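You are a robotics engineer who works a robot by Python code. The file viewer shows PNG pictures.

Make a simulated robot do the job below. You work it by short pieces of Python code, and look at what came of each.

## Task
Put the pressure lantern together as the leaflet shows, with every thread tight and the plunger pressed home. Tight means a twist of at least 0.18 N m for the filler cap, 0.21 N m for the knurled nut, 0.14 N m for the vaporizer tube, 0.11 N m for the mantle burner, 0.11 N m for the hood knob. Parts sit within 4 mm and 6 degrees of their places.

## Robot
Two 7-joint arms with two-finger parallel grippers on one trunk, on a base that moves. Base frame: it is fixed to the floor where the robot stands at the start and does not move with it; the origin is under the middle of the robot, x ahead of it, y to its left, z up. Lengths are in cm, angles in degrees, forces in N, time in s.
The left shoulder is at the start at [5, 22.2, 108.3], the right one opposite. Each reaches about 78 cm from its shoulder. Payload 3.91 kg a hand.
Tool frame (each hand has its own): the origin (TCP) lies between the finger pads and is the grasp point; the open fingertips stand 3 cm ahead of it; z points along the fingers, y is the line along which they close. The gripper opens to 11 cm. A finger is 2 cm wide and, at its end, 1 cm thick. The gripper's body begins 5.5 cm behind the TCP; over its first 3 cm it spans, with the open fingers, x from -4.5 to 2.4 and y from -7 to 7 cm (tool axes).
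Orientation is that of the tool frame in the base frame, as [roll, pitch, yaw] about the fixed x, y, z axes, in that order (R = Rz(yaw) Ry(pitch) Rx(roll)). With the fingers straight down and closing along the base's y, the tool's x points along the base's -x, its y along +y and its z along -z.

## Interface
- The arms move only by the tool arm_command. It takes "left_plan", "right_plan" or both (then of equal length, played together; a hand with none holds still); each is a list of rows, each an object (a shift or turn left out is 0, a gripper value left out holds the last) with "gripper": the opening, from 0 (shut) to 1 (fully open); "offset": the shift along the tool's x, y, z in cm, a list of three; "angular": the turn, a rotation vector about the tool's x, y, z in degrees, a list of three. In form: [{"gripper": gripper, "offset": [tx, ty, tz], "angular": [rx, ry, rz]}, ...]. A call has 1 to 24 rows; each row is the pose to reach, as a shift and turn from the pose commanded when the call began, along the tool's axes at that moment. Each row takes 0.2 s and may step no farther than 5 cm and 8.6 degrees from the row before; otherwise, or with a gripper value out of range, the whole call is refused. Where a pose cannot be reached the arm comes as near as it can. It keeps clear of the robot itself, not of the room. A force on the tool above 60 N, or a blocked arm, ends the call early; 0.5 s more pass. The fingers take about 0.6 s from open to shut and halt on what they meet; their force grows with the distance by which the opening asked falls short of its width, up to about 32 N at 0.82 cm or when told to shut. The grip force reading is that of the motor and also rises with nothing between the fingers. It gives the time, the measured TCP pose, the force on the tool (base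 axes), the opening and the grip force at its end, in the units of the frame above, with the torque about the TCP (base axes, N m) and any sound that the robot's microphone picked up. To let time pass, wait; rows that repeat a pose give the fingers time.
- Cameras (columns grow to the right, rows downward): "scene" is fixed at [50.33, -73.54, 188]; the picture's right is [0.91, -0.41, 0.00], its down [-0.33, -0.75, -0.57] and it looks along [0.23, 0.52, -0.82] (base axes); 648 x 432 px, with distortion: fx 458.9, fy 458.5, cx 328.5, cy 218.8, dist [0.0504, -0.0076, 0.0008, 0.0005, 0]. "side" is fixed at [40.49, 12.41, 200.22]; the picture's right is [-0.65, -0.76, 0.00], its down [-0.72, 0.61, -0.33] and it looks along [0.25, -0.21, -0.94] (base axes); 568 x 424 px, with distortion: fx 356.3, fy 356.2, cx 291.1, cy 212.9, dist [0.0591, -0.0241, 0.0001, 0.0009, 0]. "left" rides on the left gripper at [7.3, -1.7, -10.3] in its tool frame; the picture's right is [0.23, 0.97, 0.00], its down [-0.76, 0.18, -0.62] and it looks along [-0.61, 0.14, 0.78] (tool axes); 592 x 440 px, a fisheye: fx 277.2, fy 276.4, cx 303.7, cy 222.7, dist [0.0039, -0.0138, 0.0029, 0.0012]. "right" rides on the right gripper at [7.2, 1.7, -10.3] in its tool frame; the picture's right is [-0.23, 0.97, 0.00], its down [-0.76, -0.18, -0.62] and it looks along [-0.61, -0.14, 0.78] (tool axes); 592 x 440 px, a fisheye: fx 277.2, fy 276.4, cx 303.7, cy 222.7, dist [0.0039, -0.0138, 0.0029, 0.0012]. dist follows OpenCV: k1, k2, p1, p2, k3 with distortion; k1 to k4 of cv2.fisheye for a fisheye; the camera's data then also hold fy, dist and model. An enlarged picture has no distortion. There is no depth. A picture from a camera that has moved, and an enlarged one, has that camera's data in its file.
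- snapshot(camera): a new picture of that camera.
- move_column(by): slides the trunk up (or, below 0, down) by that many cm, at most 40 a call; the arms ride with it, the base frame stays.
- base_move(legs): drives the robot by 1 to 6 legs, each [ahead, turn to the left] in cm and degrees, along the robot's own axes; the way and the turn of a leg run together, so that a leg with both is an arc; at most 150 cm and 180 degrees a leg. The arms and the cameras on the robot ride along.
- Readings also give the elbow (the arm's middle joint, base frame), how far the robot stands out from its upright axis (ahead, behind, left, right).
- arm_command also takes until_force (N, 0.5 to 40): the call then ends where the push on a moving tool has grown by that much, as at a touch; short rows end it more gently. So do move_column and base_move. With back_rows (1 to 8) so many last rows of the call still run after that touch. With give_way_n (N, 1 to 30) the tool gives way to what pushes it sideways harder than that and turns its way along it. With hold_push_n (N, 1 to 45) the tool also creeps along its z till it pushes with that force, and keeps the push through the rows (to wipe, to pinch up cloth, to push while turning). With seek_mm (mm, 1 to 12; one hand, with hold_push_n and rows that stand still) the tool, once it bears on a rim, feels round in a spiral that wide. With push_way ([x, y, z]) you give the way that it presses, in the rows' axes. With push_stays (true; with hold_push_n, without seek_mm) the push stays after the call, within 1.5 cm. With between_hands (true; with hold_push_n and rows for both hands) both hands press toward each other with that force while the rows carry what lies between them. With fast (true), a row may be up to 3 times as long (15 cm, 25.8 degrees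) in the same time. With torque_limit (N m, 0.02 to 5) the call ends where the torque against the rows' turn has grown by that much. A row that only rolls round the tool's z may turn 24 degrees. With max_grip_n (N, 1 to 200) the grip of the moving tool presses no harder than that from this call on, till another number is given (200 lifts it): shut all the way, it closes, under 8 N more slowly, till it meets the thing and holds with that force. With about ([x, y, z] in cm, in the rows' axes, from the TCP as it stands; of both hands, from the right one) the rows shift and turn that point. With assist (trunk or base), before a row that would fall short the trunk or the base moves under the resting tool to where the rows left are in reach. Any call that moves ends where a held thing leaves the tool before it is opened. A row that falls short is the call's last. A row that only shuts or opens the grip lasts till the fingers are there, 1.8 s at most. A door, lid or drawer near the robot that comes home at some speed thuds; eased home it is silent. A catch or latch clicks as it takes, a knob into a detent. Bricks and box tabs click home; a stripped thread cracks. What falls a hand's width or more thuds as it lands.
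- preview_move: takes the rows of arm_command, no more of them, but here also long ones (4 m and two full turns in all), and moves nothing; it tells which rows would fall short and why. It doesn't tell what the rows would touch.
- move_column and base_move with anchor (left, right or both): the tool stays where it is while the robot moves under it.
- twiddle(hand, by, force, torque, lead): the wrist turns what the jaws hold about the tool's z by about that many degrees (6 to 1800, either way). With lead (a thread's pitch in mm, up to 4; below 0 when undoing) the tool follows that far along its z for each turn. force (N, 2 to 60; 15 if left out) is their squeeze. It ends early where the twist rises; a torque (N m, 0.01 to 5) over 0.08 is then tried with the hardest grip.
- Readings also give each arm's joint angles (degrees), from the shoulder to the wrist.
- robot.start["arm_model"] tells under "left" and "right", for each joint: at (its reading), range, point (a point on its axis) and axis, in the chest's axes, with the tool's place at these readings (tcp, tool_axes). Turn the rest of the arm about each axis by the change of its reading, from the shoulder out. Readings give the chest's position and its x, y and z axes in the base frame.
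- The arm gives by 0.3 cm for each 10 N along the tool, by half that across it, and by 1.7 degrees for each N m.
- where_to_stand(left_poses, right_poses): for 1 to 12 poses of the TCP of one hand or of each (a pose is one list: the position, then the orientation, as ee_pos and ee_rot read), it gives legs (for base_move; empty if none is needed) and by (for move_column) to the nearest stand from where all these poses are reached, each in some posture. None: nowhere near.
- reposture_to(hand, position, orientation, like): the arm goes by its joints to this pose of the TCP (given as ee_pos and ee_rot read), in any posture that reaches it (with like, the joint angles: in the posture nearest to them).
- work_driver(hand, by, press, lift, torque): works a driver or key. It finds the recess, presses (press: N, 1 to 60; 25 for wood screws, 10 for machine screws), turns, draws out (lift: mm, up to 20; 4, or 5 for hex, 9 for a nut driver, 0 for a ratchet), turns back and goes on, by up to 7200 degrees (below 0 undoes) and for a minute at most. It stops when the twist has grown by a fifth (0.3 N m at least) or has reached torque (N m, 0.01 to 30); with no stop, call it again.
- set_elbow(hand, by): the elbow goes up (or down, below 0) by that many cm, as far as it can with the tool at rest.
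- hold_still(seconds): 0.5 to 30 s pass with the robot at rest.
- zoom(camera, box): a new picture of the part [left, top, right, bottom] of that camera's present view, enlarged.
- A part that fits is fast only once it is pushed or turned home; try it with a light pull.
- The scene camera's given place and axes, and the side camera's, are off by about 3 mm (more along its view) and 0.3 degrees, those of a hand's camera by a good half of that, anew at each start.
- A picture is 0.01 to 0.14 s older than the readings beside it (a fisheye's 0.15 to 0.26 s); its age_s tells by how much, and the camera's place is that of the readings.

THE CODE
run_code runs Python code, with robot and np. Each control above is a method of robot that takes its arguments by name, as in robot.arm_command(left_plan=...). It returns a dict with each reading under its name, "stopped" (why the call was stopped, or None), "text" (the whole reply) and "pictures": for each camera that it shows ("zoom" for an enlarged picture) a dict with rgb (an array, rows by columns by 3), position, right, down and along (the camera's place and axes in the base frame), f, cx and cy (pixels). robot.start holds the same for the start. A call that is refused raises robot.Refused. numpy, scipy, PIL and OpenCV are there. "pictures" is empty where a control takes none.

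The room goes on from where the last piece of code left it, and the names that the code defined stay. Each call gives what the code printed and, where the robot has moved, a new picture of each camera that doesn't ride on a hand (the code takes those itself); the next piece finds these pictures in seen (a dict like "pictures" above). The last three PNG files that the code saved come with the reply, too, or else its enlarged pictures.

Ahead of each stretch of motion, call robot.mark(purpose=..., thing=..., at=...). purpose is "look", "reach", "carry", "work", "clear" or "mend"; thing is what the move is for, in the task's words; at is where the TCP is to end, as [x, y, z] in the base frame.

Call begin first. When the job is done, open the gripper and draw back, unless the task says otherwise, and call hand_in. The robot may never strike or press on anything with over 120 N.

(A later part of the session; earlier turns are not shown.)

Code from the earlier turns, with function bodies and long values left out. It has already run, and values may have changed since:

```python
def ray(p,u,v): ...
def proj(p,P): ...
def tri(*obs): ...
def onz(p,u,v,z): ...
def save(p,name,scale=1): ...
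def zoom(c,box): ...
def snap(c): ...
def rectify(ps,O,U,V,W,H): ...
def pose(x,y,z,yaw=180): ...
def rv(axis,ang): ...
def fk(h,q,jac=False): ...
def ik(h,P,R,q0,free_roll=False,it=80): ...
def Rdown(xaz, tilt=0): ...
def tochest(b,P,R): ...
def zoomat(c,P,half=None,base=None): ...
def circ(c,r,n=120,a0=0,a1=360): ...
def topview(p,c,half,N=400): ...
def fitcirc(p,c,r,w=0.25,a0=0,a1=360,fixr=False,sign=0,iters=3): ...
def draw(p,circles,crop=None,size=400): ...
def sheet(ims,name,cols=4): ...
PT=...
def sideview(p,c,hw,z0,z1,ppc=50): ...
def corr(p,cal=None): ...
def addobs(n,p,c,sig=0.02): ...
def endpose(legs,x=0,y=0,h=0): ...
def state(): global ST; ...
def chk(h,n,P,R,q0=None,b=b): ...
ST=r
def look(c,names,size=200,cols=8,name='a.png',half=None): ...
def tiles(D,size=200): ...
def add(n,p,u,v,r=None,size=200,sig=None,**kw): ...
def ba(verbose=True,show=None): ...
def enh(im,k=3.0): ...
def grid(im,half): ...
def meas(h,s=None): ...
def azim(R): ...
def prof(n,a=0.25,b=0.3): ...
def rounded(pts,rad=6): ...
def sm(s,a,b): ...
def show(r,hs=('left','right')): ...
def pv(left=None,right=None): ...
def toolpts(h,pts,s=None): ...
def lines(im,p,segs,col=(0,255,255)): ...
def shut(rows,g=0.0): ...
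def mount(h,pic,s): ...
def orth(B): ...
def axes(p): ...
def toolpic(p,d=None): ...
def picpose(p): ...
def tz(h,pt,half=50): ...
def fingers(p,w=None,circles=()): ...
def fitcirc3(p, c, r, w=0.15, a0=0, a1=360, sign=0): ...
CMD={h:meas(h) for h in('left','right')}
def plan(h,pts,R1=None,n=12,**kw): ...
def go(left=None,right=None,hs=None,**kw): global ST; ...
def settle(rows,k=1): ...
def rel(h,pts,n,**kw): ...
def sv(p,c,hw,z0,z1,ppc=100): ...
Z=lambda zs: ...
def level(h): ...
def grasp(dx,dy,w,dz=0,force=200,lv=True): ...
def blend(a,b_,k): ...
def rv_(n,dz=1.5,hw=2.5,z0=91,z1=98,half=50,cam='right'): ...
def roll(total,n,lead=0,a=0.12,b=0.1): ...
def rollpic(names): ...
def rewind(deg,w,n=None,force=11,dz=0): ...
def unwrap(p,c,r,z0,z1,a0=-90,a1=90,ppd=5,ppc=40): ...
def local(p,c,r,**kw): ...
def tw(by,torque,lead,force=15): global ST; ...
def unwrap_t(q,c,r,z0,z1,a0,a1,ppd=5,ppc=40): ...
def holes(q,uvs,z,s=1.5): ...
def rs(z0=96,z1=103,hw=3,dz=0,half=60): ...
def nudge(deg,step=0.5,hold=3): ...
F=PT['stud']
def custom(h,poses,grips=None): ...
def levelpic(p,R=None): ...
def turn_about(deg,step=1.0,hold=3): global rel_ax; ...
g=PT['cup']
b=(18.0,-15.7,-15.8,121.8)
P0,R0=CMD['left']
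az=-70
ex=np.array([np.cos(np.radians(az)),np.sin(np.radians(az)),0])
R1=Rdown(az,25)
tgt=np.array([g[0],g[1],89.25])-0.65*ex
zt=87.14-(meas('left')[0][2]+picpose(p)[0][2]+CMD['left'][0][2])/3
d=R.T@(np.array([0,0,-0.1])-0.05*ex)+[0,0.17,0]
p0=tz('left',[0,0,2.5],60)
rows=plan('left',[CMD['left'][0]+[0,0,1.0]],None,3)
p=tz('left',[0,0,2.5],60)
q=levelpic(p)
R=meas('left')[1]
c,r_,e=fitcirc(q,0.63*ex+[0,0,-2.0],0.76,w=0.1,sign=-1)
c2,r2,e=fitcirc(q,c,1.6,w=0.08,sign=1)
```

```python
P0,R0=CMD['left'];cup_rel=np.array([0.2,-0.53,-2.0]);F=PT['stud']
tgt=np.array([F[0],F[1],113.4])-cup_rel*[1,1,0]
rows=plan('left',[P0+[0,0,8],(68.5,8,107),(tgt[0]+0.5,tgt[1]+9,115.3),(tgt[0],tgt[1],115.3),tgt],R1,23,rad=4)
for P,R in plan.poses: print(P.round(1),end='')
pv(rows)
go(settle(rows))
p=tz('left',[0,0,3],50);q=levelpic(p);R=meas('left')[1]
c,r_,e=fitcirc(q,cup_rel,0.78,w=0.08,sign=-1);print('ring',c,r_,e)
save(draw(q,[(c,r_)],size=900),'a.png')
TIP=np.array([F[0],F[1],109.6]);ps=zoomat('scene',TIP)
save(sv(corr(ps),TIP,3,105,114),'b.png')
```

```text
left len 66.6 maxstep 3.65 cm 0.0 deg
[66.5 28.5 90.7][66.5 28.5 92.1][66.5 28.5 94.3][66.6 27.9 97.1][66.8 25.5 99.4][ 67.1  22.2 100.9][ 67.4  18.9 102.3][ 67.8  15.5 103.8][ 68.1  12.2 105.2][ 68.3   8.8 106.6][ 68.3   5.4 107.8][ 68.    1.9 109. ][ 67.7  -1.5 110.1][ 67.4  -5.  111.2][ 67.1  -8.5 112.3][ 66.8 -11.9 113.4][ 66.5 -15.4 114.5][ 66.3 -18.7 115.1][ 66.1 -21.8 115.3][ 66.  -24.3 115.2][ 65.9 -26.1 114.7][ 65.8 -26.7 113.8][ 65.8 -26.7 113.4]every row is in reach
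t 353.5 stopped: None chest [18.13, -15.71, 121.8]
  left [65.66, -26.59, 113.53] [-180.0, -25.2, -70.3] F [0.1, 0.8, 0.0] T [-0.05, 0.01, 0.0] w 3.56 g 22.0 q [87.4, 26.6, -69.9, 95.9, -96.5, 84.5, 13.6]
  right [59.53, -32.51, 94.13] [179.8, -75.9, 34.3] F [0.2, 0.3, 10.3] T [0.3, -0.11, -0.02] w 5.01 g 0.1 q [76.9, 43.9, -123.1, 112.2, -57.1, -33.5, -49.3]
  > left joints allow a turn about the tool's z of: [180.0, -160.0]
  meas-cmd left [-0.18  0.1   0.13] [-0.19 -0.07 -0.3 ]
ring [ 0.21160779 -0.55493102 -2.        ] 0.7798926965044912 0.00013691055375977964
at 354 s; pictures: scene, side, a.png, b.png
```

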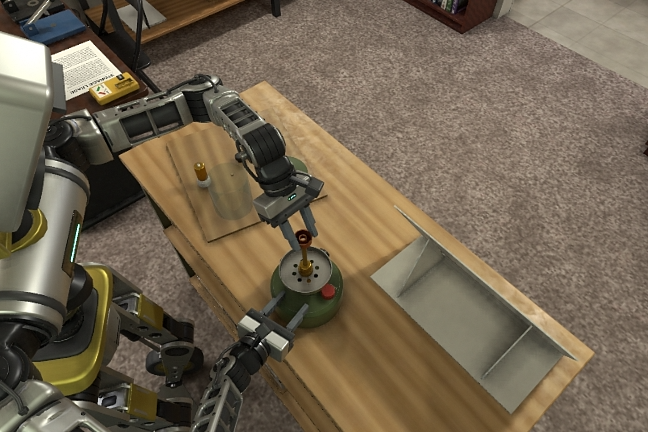

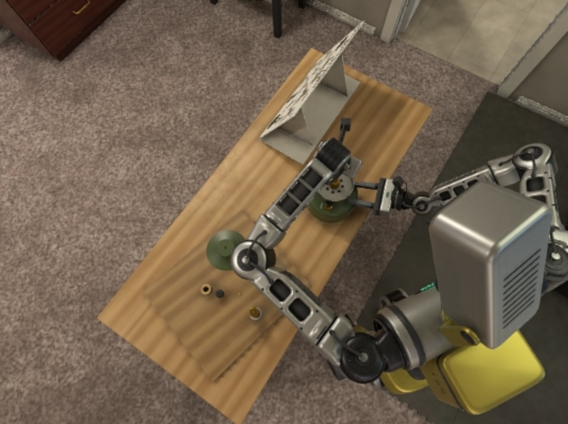

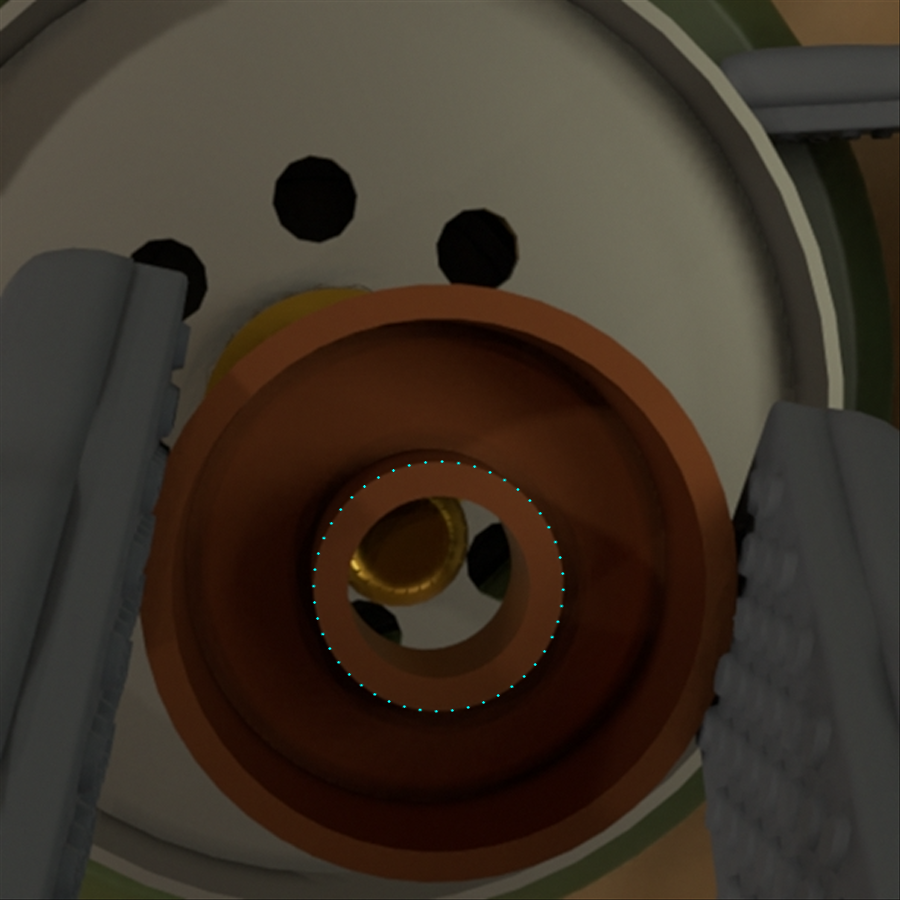

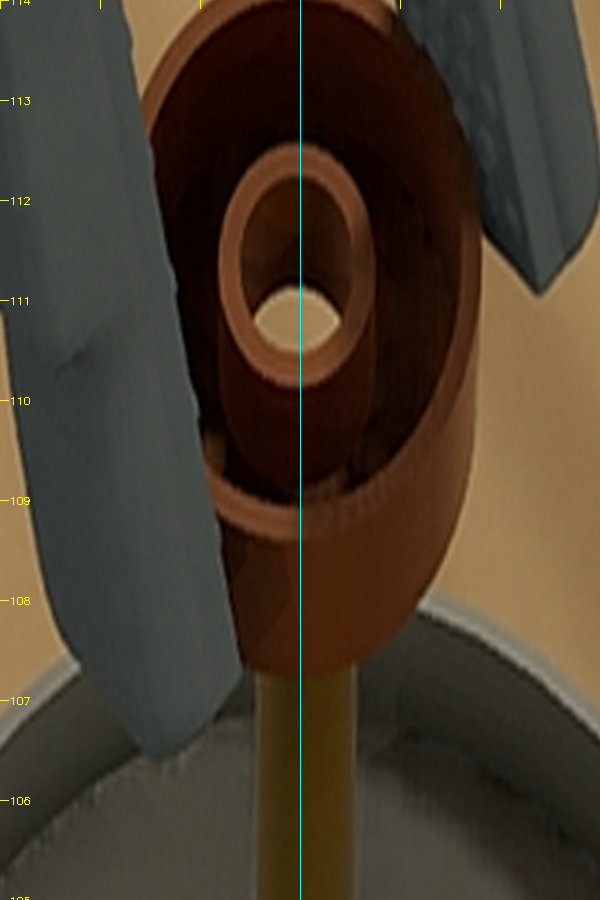

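```python
s9=592/900
t=onz(q,399*s9,538*s9,109.6-113.45);print('tip',t,'offset',(t-c).round(2))
t2,r2,e=fitcirc(q,t,0.47,w=0.05,a0=60,a1=200,fixr=True);print(t2,e,(t2-c).round(2))
hs_=[fitcirc(q,onz(q,u*s9,v*s9,97.68-113.45),0.48,w=0.06,sign=1)[0] for u,v in[(315,199),(478,250)]]
m=(hs_[0]+hs_[1])/2;dd=hs_[1]-hs_[0];n_=np.array([dd[1],-dd[0],0])/np.linalg.norm(dd)
for sg in(1,-1): print('foot offset',(m+sg*n_*2.6*np.cos(np.radians(22.5))-c).round(2),np.linalg.norm(dd))
```

```text
tip [ 0.38 -0.57 -3.85] offset [ 0.17 -0.02 -1.85]
[ 0.36573492 -0.55840566 -3.85      ] 0.00545343719416694 [ 0.15 -0.   -1.85]
foot offset [  0.13   0.   -13.77] 1.9761374756274508
foot offset [  1.34  -4.64 -13.77] 1.9761374756274508
at 354 s; pictures: none, as the robot has not moved
```

```python
P,R=CMD['left'];d=np.array([0.135,-0.005,0])
rows=plan('left',[P+d+[0,0,-0.35],P+d+[0,0,-9.9]],None,24,rad=0.2,ease=(0.2,0.2))
go(rows,until_force=3,hs=['left'])
save(rs(96.5,104,3.5,dz=0.5,half=70),'b.png')
```

```text
left len 9.9 maxstep 0.49 cm 0.0 deg
t 358.7 stopped: stopped in row 23 (left hand): the force on the tool changed by as much as was asked; the commanded pose now lies on the row's line, as far along as the tool got chest [18.11, -15.71, 121.79]
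  left [65.93, -26.71, 104.04] [179.9, -25.1, -70.3] F [-1.5, 0.6, -1.3] T [0.04, 0.02, 0.01] w 3.56 g 22.0 q [77.7, 28.4, -75.2, 98.0, -105.1, 75.5, 13.0]
  > left joints allow a turn about the tool's z of: [180.0, -190.0]
  > stopped in row 23 (left hand): the force on the tool changed by as much as was asked; the commanded pose now lies on the row's line, as far along as the tool got
at 359 s; pictures: scene, side, b.png
```

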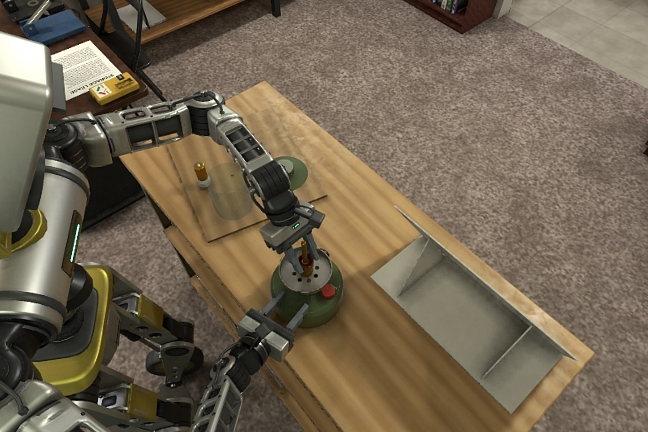

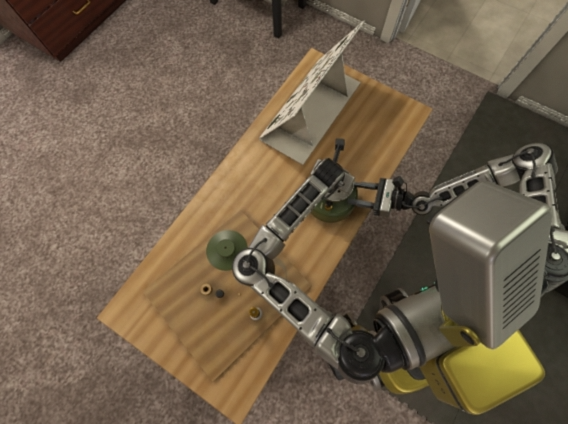

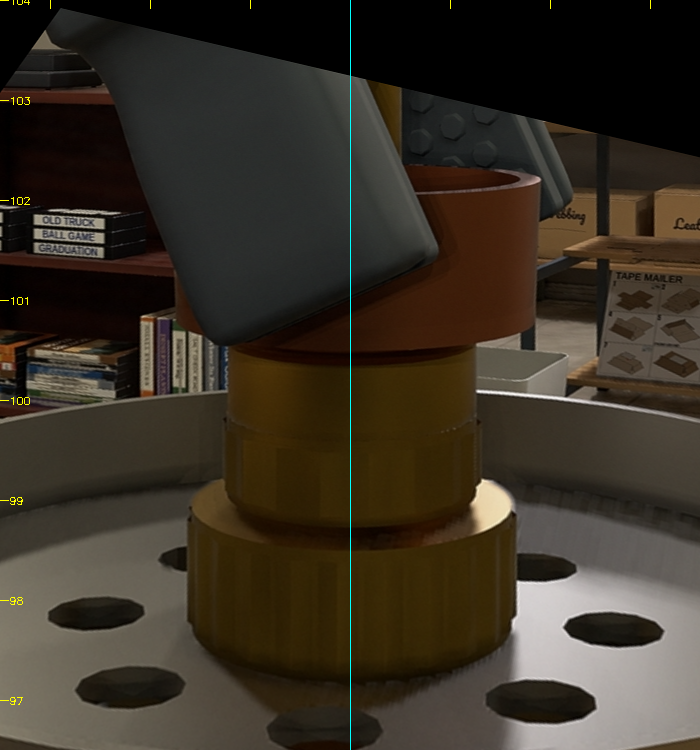

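```python
CMD['left']=(meas('left')[0],Rdown(-70.1,25));P0=CMD['left'][0]
robot.mark(purpose='clear',thing='preheater cup',at=(P0+[-2,6,2]).tolist())
go([{'gripper':4.7/11},{}],hs=['left'])
a=rs(96.5,104,3.5,dz=0.5,half=70)
g=PT['burner'];print(g);tgt=np.array([g[0],g[1],94.4])
robot.mark(purpose='reach',thing='mantle burner',at=tgt.tolist())
rows=plan('left',[P0+[-2.4,6.5,2.5],(55.5,6,105.5),(g[0],g[1],104),tgt],Rdown(75),23,turn=145,rspan=(0.17,0.82),grip=4.6,rad=4)
for P,R in plan.poses: print(P.round(1),round(azim(R)),end='')
pv(rows)
go(settle(rows),hs=['left'],fast=True)
p=tz('left',[0,0,1.5],75);q=toolpic(p)
save(fingers(p),'a.png',1.5)
sheet([a,rs(96.5,104,3.5,dz=0.5,half=70)],'b.png',2)
ps=zoomat('scene',g-[0,0,4]);save(ps,'c.png',1.3)
```

```text
t 359.4 stopped: None chest [18.12, -15.71, 121.8]
  left [65.97, -26.65, 104.07] [-179.8, -25.3, -69.9] F [0.2, -0.6, 0.0] T [0.02, 0.01, -0.04] w 4.67 g 0.0 q [77.8, 28.3, -75.2, 98.0, -105.4, 75.6, 13.7]
  > left joints allow a turn about the tool's z of: [180.0, -190.0]
  meas-cmd left [0.04 0.06 0.03] [-0.22 -0.27  0.28]
[52.73007115 15.9398827  94.97410184]
left len 53.4 maxstep 2.93 cm 14.9 deg
[ 65.8 -26.4 104.2] -70[ 65.4 -25.4 104.6] -70[ 64.9 -23.8 105.2] -70[ 64.1 -21.7 105.8] -70[ 63.2 -19.2 106.3] -70[ 62.4 -16.4 106.4] -64[ 61.5 -13.6 106.3] -54[ 60.6 -10.8 106.2] -42[ 59.8  -8.  106.1] -29[ 58.9  -5.2 105.9] -15[ 58.1  -2.4 105.8] 0[ 57.2   0.4 105.7] 14[ 56.4   3.2 105.6] 29[ 55.5   6.  105.4] 42[ 54.7   8.8 105.1] 55[ 53.9  11.6 104.7] 65[ 53.2  14.2 103.8] 74[ 52.8  15.7 101.6] 75[52.7 15.9 99.2] 75[52.7 15.9 97.2] 75[52.7 15.9 95.7] 75[52.7 15.9 94.7] 75[52.7 15.9 94.4] 75every row is in reach
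t 364.3 stopped: None chest [18.12, -15.71, 121.84]
  left [52.73, 16.01, 94.37] [179.9, 0.1, 75.0] F [0.5, 0.8, 0.1] T [0.03, -0.04, -0.06] w 4.67 g 0.1 q [63.3, 103.6, -87.0, 131.2, -101.0, 68.6, 120.7]
  > left joints allow a turn about the tool's z of: [290.0, -50.0]
  meas-cmd left [ 0.    0.07 -0.03] [-0.12 -0.07 -0.  ]
at 364 s; pictures: scene, side, a.png, b.png, c.png
```

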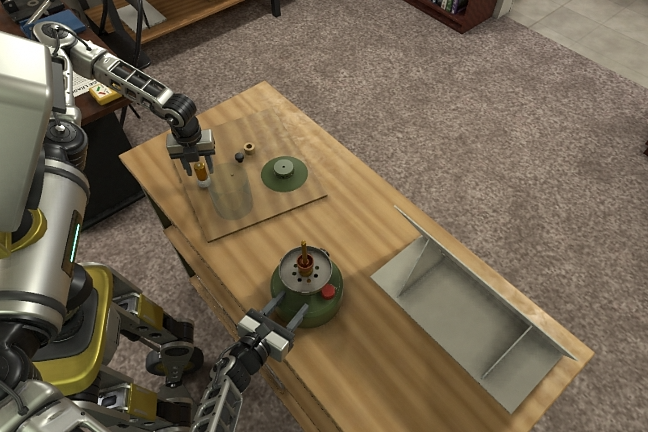

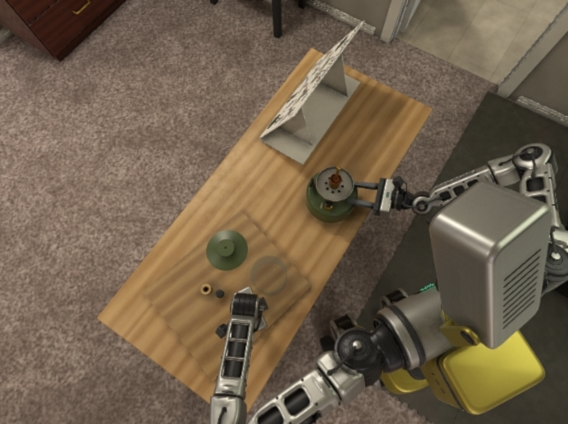

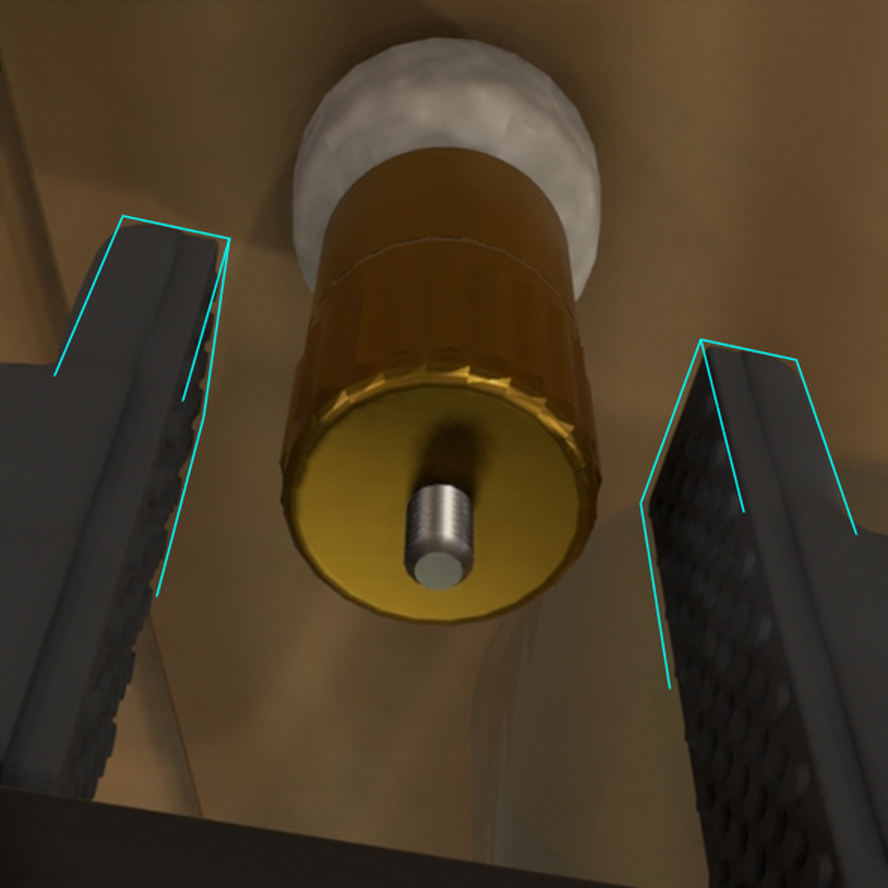

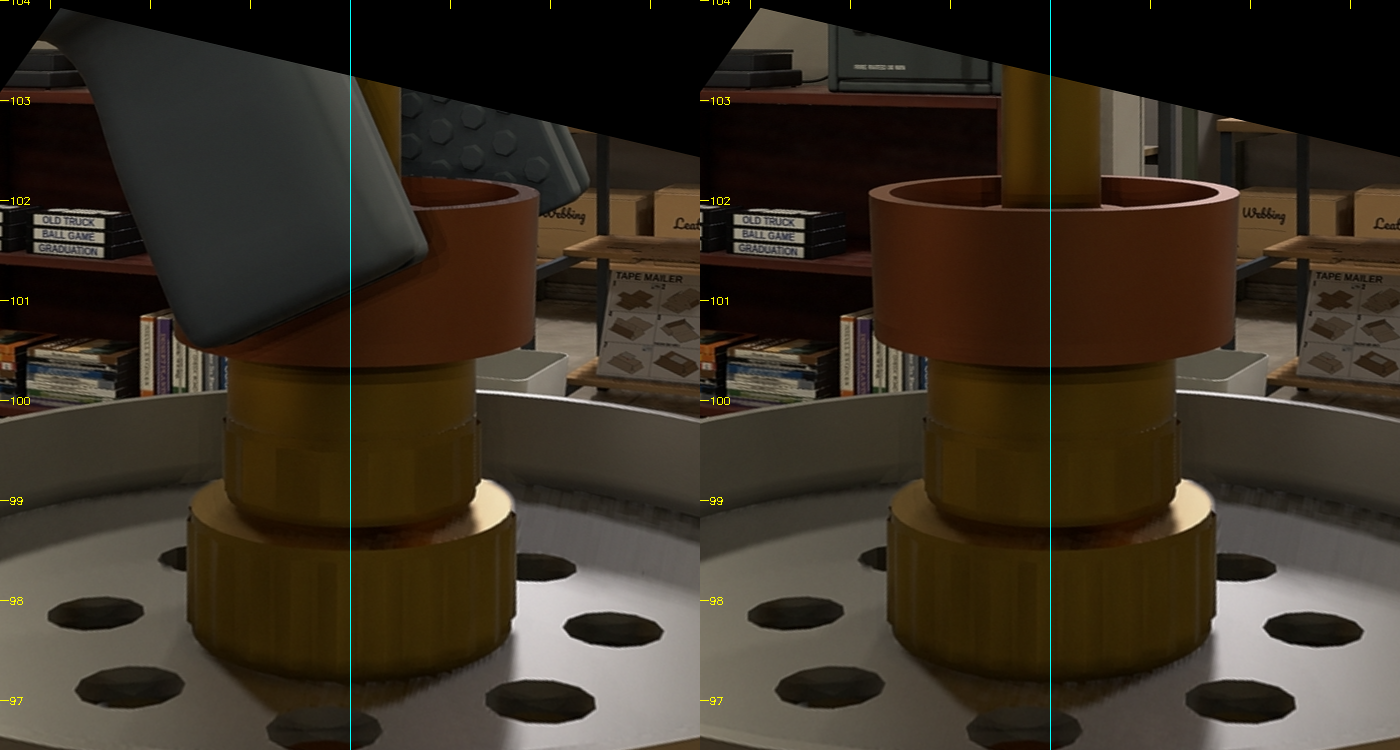

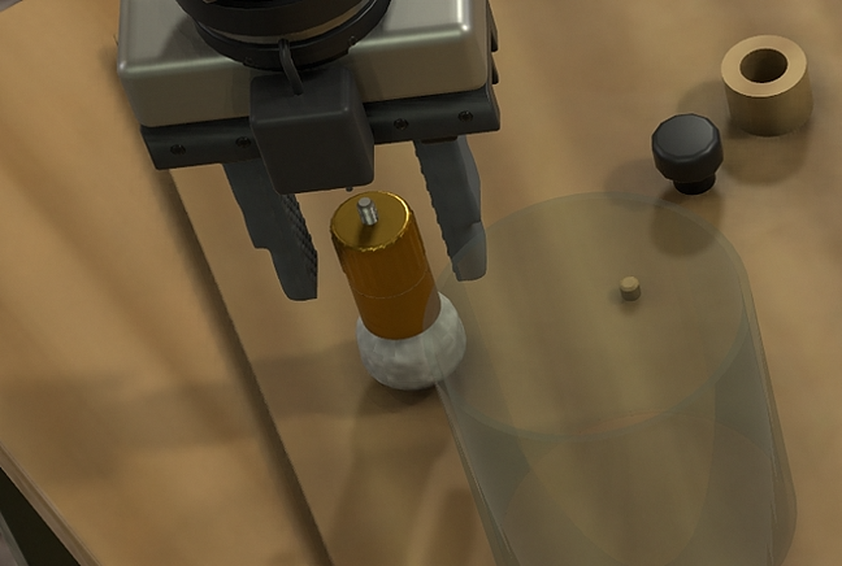

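```python
p=tz('left',[0,0,2],half=75);q=toolpic(p)
save(p,'a.png',1.5)
ps=zoomat('scene',PT['burner']+[0,0,-4]);save(ps,'b.png')
pd=zoomat('side',PT['burner']+[0,0,-4]);save(pd,'c.png')
print(p['rgb'].shape)
```

```text
(592, 592, 3)
at 364 s; pictures: a.png, b.png, c.png
```

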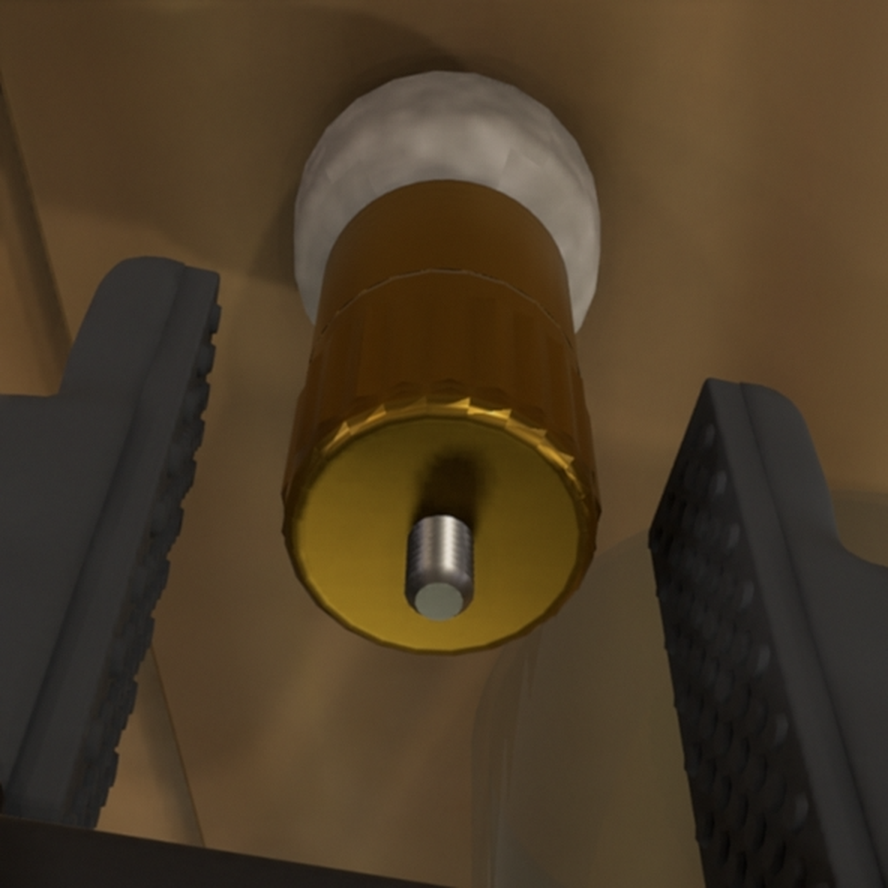

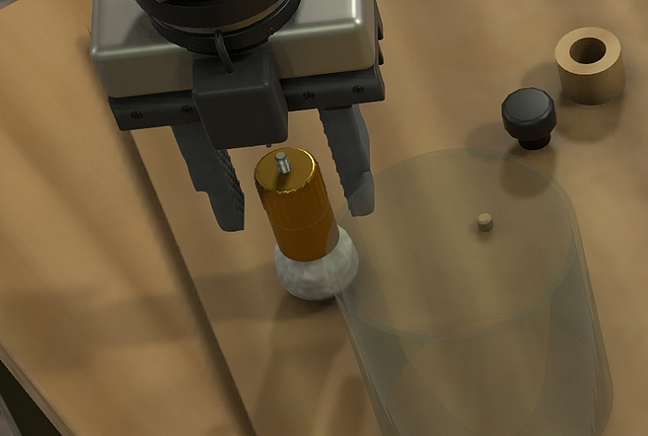

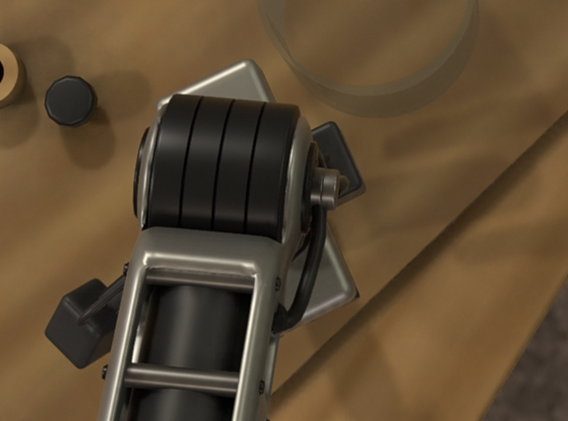

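```python
for z in (0.15,0.35,0.55):
    c,r,e=fitcirc(q,[0,0,z],1.35,0.25,100,260)
    c2,r2,e2=fitcirc(q,[0,0,z],1.3,0.2,0,360)
    print(z,c.round(3),round(r,3),round(e,3),'|',c2.round(3),round(r2,3),round(e2,3),'stud tip',onz(q,439/1.5,600/1.5,z-0.9),'stud base',onz(q,440/1.5,535/1.5,z))
# mantle silhouette: sphere
print(onz(q,447/1.5,225/1.5,6.7))
cs,rs_,e=fitcirc(corr(ps),PT['burner']+[0,0,-0.9],1.3,0.3);print(cs,rs_,e,meas('left')[0])
im=fingers(p,None,[(np.array([0,0,0.35]),1.4),(np.array([0,0,2.6]),1.4),(np.array([0,0,6.7]),1.85),(np.array([0,0,-0.55]),0.2)])
save(im,'a.png',1.5)
```

```text
0.15 [0.577 0.129 0.15 ] 1.53 0.021 | [ 0.35  -0.067  0.15 ] 1.25 0.022 stud tip [ 0.38 -0.11 -0.75] stud base [ 0.39 -0.12  0.15]
0.35 [ 0.226 -0.111  0.35 ] 1.228 0.004 | [ 0.267 -0.159  0.35 ] 1.278 0.016 stud tip [ 0.23 -0.08 -0.55] stud base [ 0.26 -0.1   0.35]
0.55 [ 0.087 -0.082  0.55 ] 1.247 0.004 | [ 0.135 -0.134  0.55 ] 1.303 0.017 stud tip [ 0.09 -0.06 -0.35] stud base [ 0.13 -0.07  0.55]
[ 0.37 -0.13  6.7 ]
[52.66313992 15.8888157  94.07410184] 1.3427913092489883 0.02695221408999531 [52.73 16.01 94.37]
at 364 s; pictures: a.png
```

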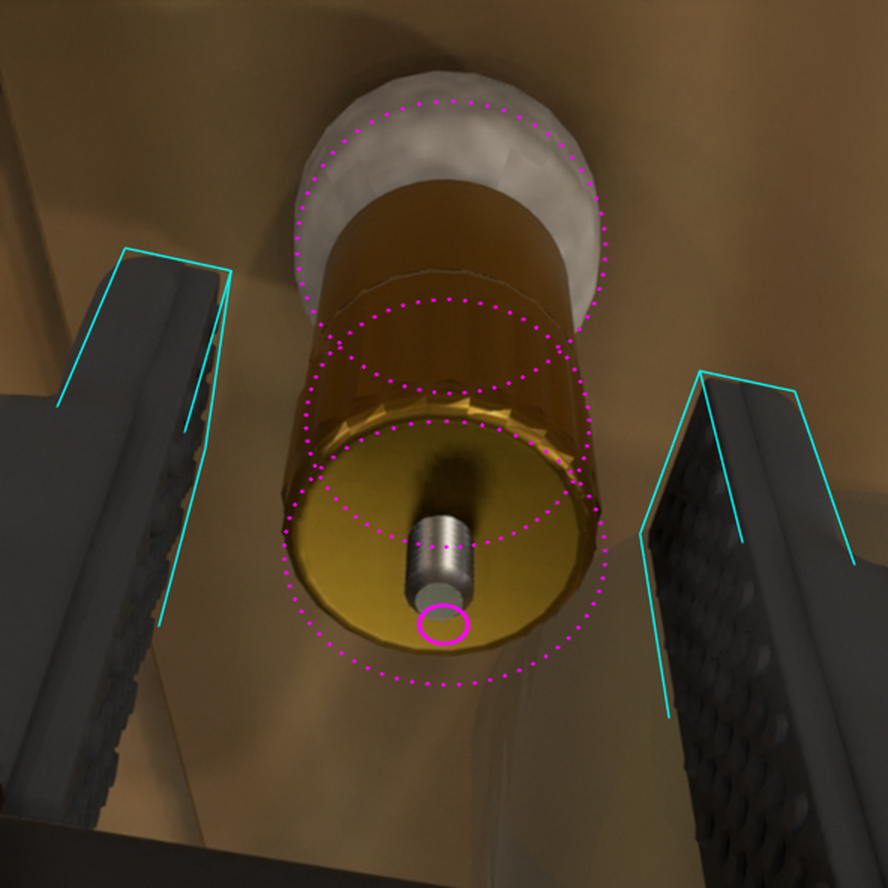

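```python
pz=zoomat('scene',PT['burner']+[0,0,-2],half=30);save(pz,'b.png',1.5)
pc=corr(p)
print(picpose(p)[0])
X,e=tri((pc,439/1.5,600/1.5),(corr(ps),280.5,157));print(X,e)
P,R=meas('left');print(R.T@(X-P), R.T@(X-picpose(p)[0]))
```

```text
[52.69773594 16.07372317 94.39833338]
[52.72 16.09 94.7 ] [0.0, 0.0]
[ 0.0741098  -0.02978855 -0.33018234] [ 0.02095803  0.01781922 -0.30167301]
at 364 s; pictures: b.png
```

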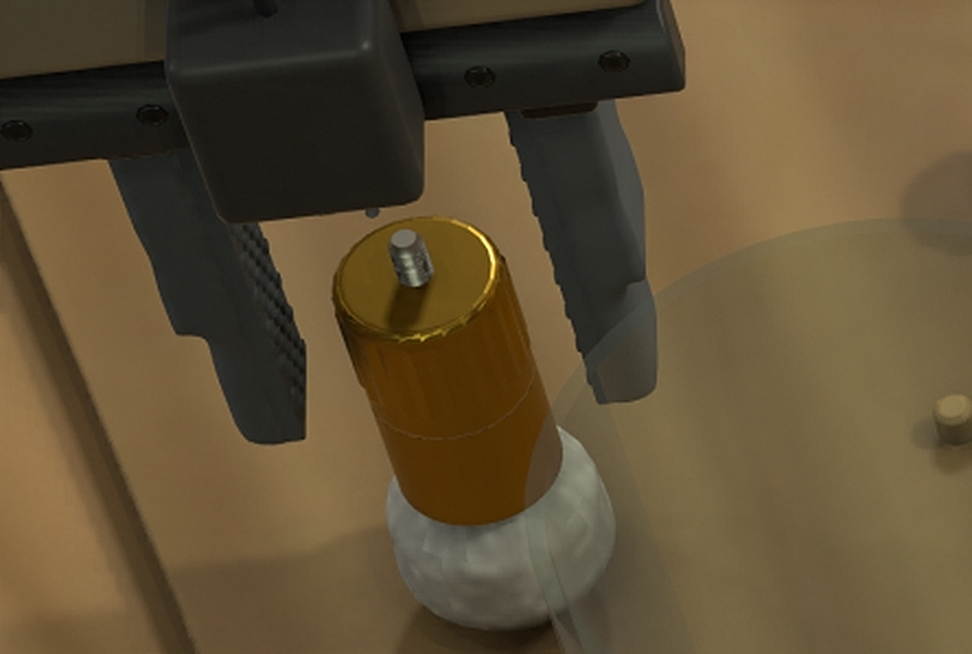

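```python
robot.mark(purpose='reach',thing='mantle burner',at=[52.73,16.03,94.37])
o=[0.06,-0.03,0.0]
rows=[{'offset':o,'gripper':3.6/11},{'offset':o,'gripper':0.0}]
go(rows,hs=['left'],max_grip_n=15)
p=tz('left',[0,0,2],half=75);q=toolpic(p)
save(p,'a.png',1.5)
print(fitcirc(q,[0,0,0.6],1.25,0.2,100,260))
```

```text
t 366.0 stopped: None chest [18.13, -15.71, 121.84]
  left [52.89, 16.05, 94.42] [180.0, 0.0, 75.0] F [0.0, 1.0, -0.8] T [-0.03, 0.0, -0.01] w 2.75 g 12.8 q [63.2, 103.6, -86.9, 131.0, -100.9, 68.7, 120.5]
  > left joints allow a turn about the tool's z of: [290.0, -50.0]
  meas-cmd left [0.17 0.02 0.03] [ 0.01  0.01 -0.  ]
(array([0.23526755, 0.01205447, 0.6       ]), 1.4525085600812084, 0.023610105464404986)
at 366 s; pictures: scene, side, a.png
```

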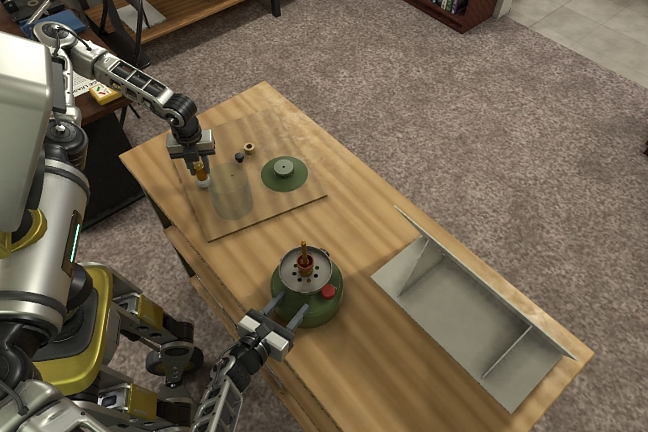

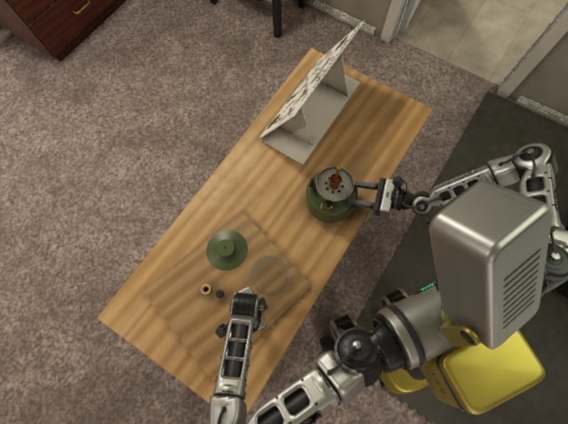

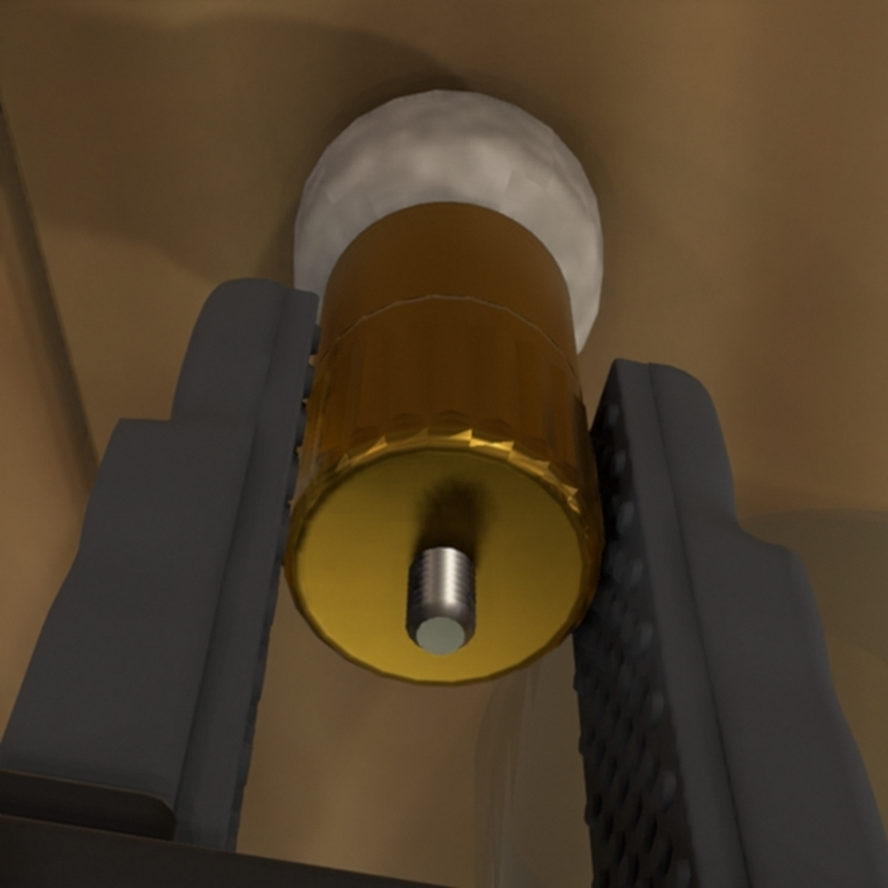

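```python
print('tip',onz(q,441/1.5,635/1.5,-0.32),fitcirc(q,[-0.15,0,0.6],1.27,0.15,100,260), 'mantle',onz(q,448/1.5,245/1.5,6.7))
P0=CMD['left'][0]
R1=Rdown(80)
off=np.array([-0.18,0,0])
T=np.array([66.05,-27.2,119.0])-R1@off
rows=plan('left',[[P0[0],P0[1],104.5],[56.0,6.5,114.5],[64.0,-21.0,120.6],[T[0],T[1],120.4],T],R1,n=20,rad=3)
for P,R in plan.poses: print(P.round(1),end=' ')
pv(settle(rows))
```

```text
tip [-0.29  0.05 -0.32] (array([-0.28497176,  0.01465373,  0.6       ]), 1.2815264865709417, 0.0030106443071280633) mantle [ 0.13 -0.06  6.7 ]
left len 60.3 maxstep 3.80 cm 0.3 deg
[52.8 16.  95. ] [52.8 16.  96.6] [52.8 16.  99.2] [ 52.8  16.  102.5] [ 53.3  14.6 105.9] [ 54.1  12.1 108.6] [ 55.    9.6 111.3] [ 55.9   6.8 113.8] [ 56.9   3.5 115.2] [ 5.79e+01 -1.00e-01  1.16e+02] [ 59.   -3.7 116.8] [ 60.   -7.2 117.5] [ 61.  -10.8 118.3] [ 62.1 -14.4 119.1] [ 63.1 -17.9 119.9] [ 64.1 -21.1 120.4] [ 65.  -23.9 120.5] [ 65.7 -26.  120.3] [ 66.1 -27.  119.5] [ 66.1 -27.  119. ] every row is in reach
at 366 s; pictures: scene, side
```

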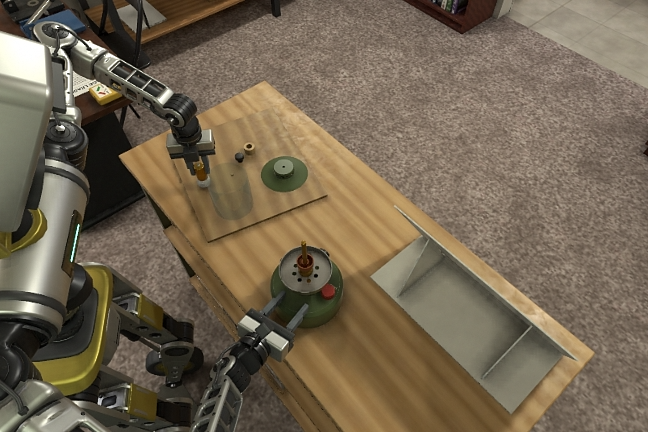

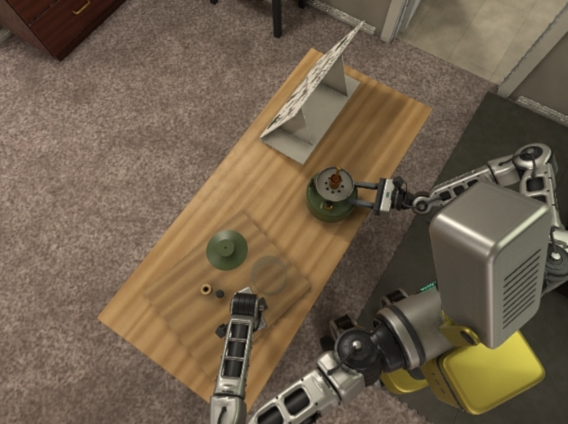

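```python
off=np.array([-0.27,0,0])
T=np.array([66.05,-27.2,119.0])-R1@off
robot.mark(purpose='carry',thing='mantle burner',at=T.round(1).tolist())
rows=plan('left',[[P0[0],P0[1],104.5],[56.0,6.5,114.5],[64.0,-21.0,120.6],[T[0],T[1],120.4],T],R1,n=20,rad=3)
go(settle(rows))
p=tz('left',[0,0,6],half=60);q=toolpic(p)
save(p,'a.png',1.5)
ps=zoomat('scene',[66.05,-27.2,110],half=40);save(ps,'b.png',1.5)
pd=zoomat('side',[66.05,-27.2,110]);save(pd,'c.png')
```

```text
left len 60.2 maxstep 3.80 cm 0.3 deg
t 370.3 stopped: None chest [18.14, -15.71, 121.85]
  left [66.1, -26.84, 118.88] [-180.0, 0.1, 80.1] F [0.1, -0.3, -1.9] T [-0.01, -0.01, -0.02] w 2.75 g 12.3 q [113.5, 10.0, -95.8, 66.9, -67.9, 97.4, 153.2]
  right [59.53, -32.51, 94.13] [179.8, -75.9, 34.3] F [0.3, -0.4, 10.6] T [0.3, -0.14, -0.02] w 5.01 g 0.0 q [76.9, 43.9, -123.2, 112.1, -57.2, -33.6, -49.1]
  > left joints allow a turn about the tool's z of: [320.0, -20.0]
  meas-cmd left [ 0.    0.09 -0.12] [-0.1   0.02  0.1 ]
at 370 s; pictures: scene, side, a.png, b.png, c.png
```

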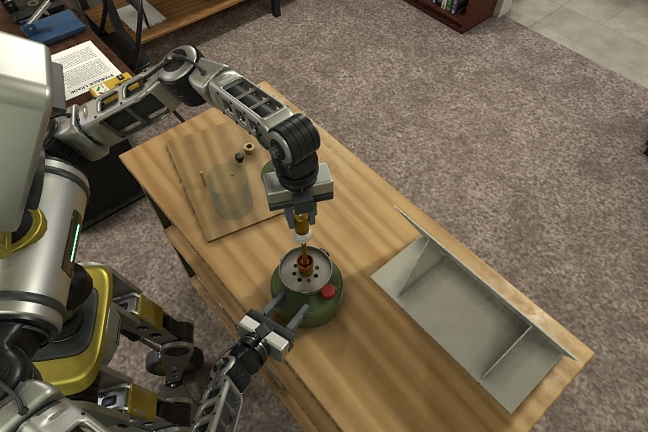

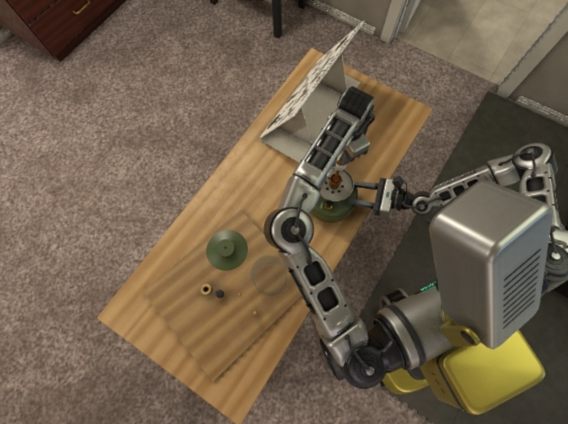

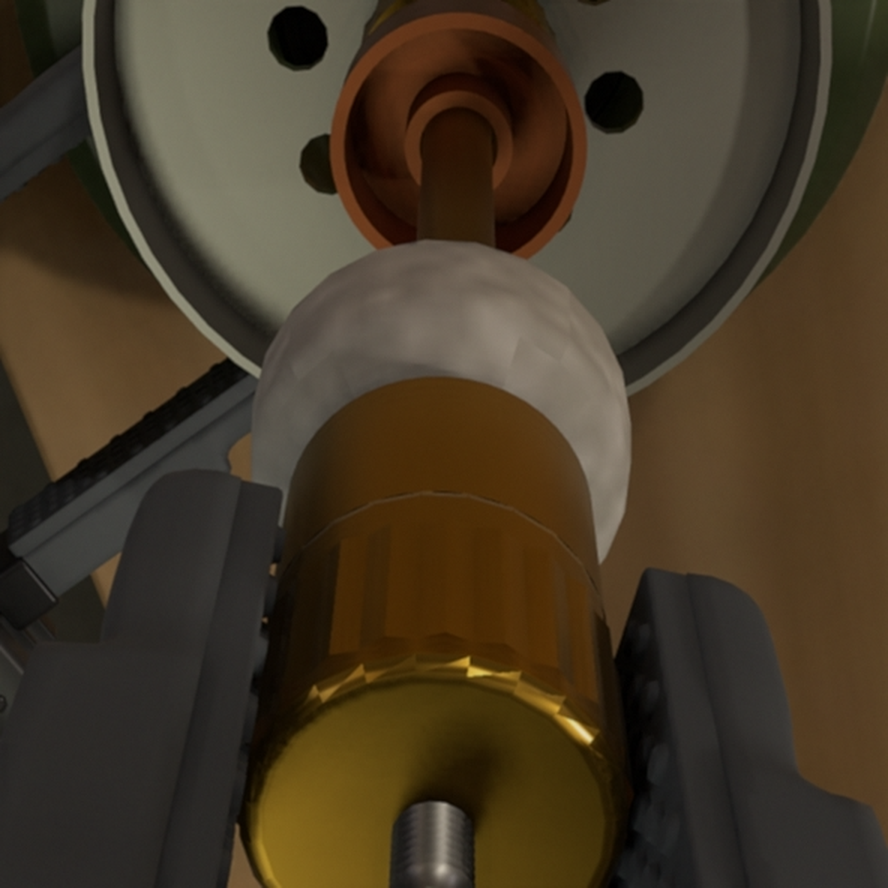

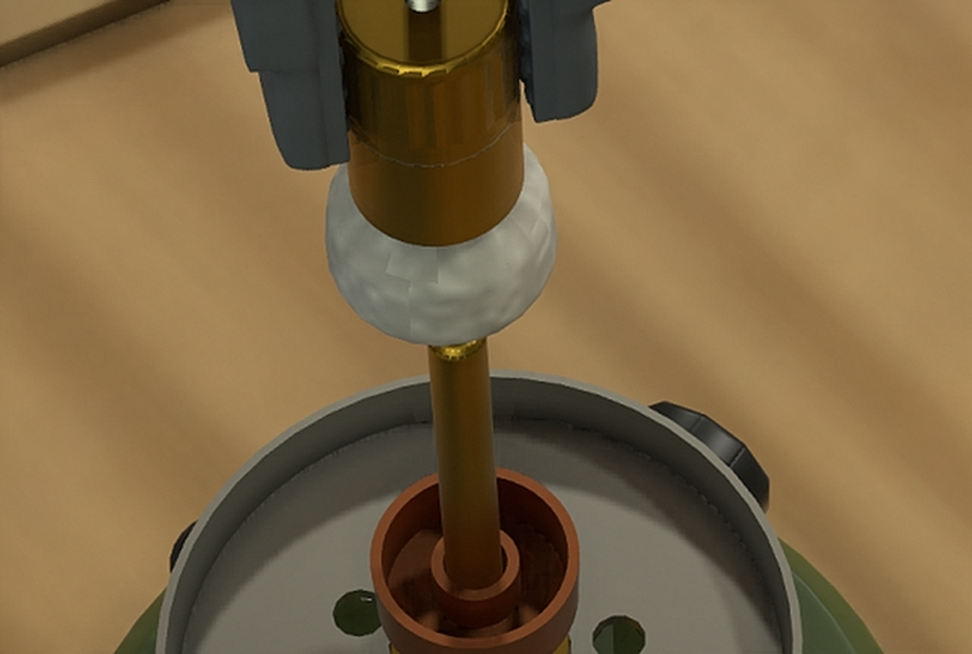

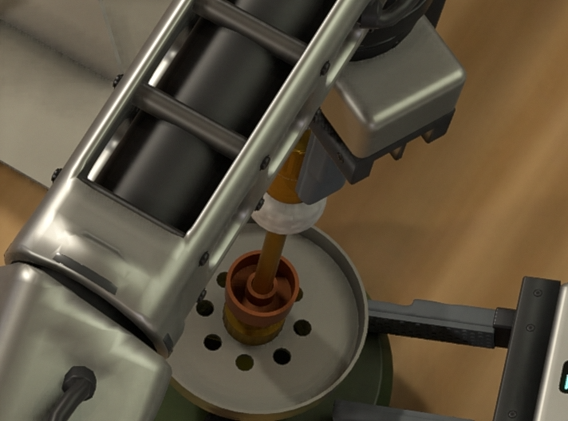

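```python
A=np.array([66.05,-27.2,100.])
i1=sv(corr(ps),A,2.6,104,119,60);i2=sv(corr(pd),A,2.6,104,119,60);i3=sv(corr(p),A,2.6,104,119,60)
sheet([i1,i2,i3],'a.png',3)
Pm=meas('left')[0];print(Pm,picpose(p)[0])
zc=Pm[2]-102.0
ql=levelpic(p)
print('cup outer',fitcirc(q,[0,0,zc],1.75,0.4))
print('plate rim',fitcirc(q,[0,0,Pm[2]-98.7],5.82,0.3,100,260))
print('top face',fitcirc(q,[-0.28,0,0.6],1.28,0.12,-70,70))
pw=tz('left',[0,0,12],half=110);qw=toolpic(pw);save(pw,'b.png',1.5)
print('plate rim',fitcirc(qw,[0,0,Pm[2]-98.7],5.82,0.25,-120,120,sign=-1))
print('cup',fitcirc(qw,[0,0,zc],1.75,0.3,-120,120))
```

```text
[ 66.1  -26.84 118.88] [ 66.02535378 -26.850526   119.10817875]
cup outer (array([-0.02691904,  0.09058698, 16.88      ]), 1.6855558018479027, 0.03236631108772417)
plate rim (array([-2.14223825e-01,  8.44462430e-03,  2.01800000e+01]), 5.664279604971607, 0.009602494733982314)
top face (array([0.00700466, 0.02038919, 0.6       ]), 1.1354000268773992, 0.0181822673448406)
plate rim (array([-0.1729079 ,  0.09923441, 20.18      ]), 5.774499718343788, 0.0076986466543344755)
cup (array([-1.20607323e-01,  1.07647514e-02,  1.68800000e+01]), 1.7183119321959166, 0.02203100311256713)
at 370 s; pictures: a.png, b.png
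```

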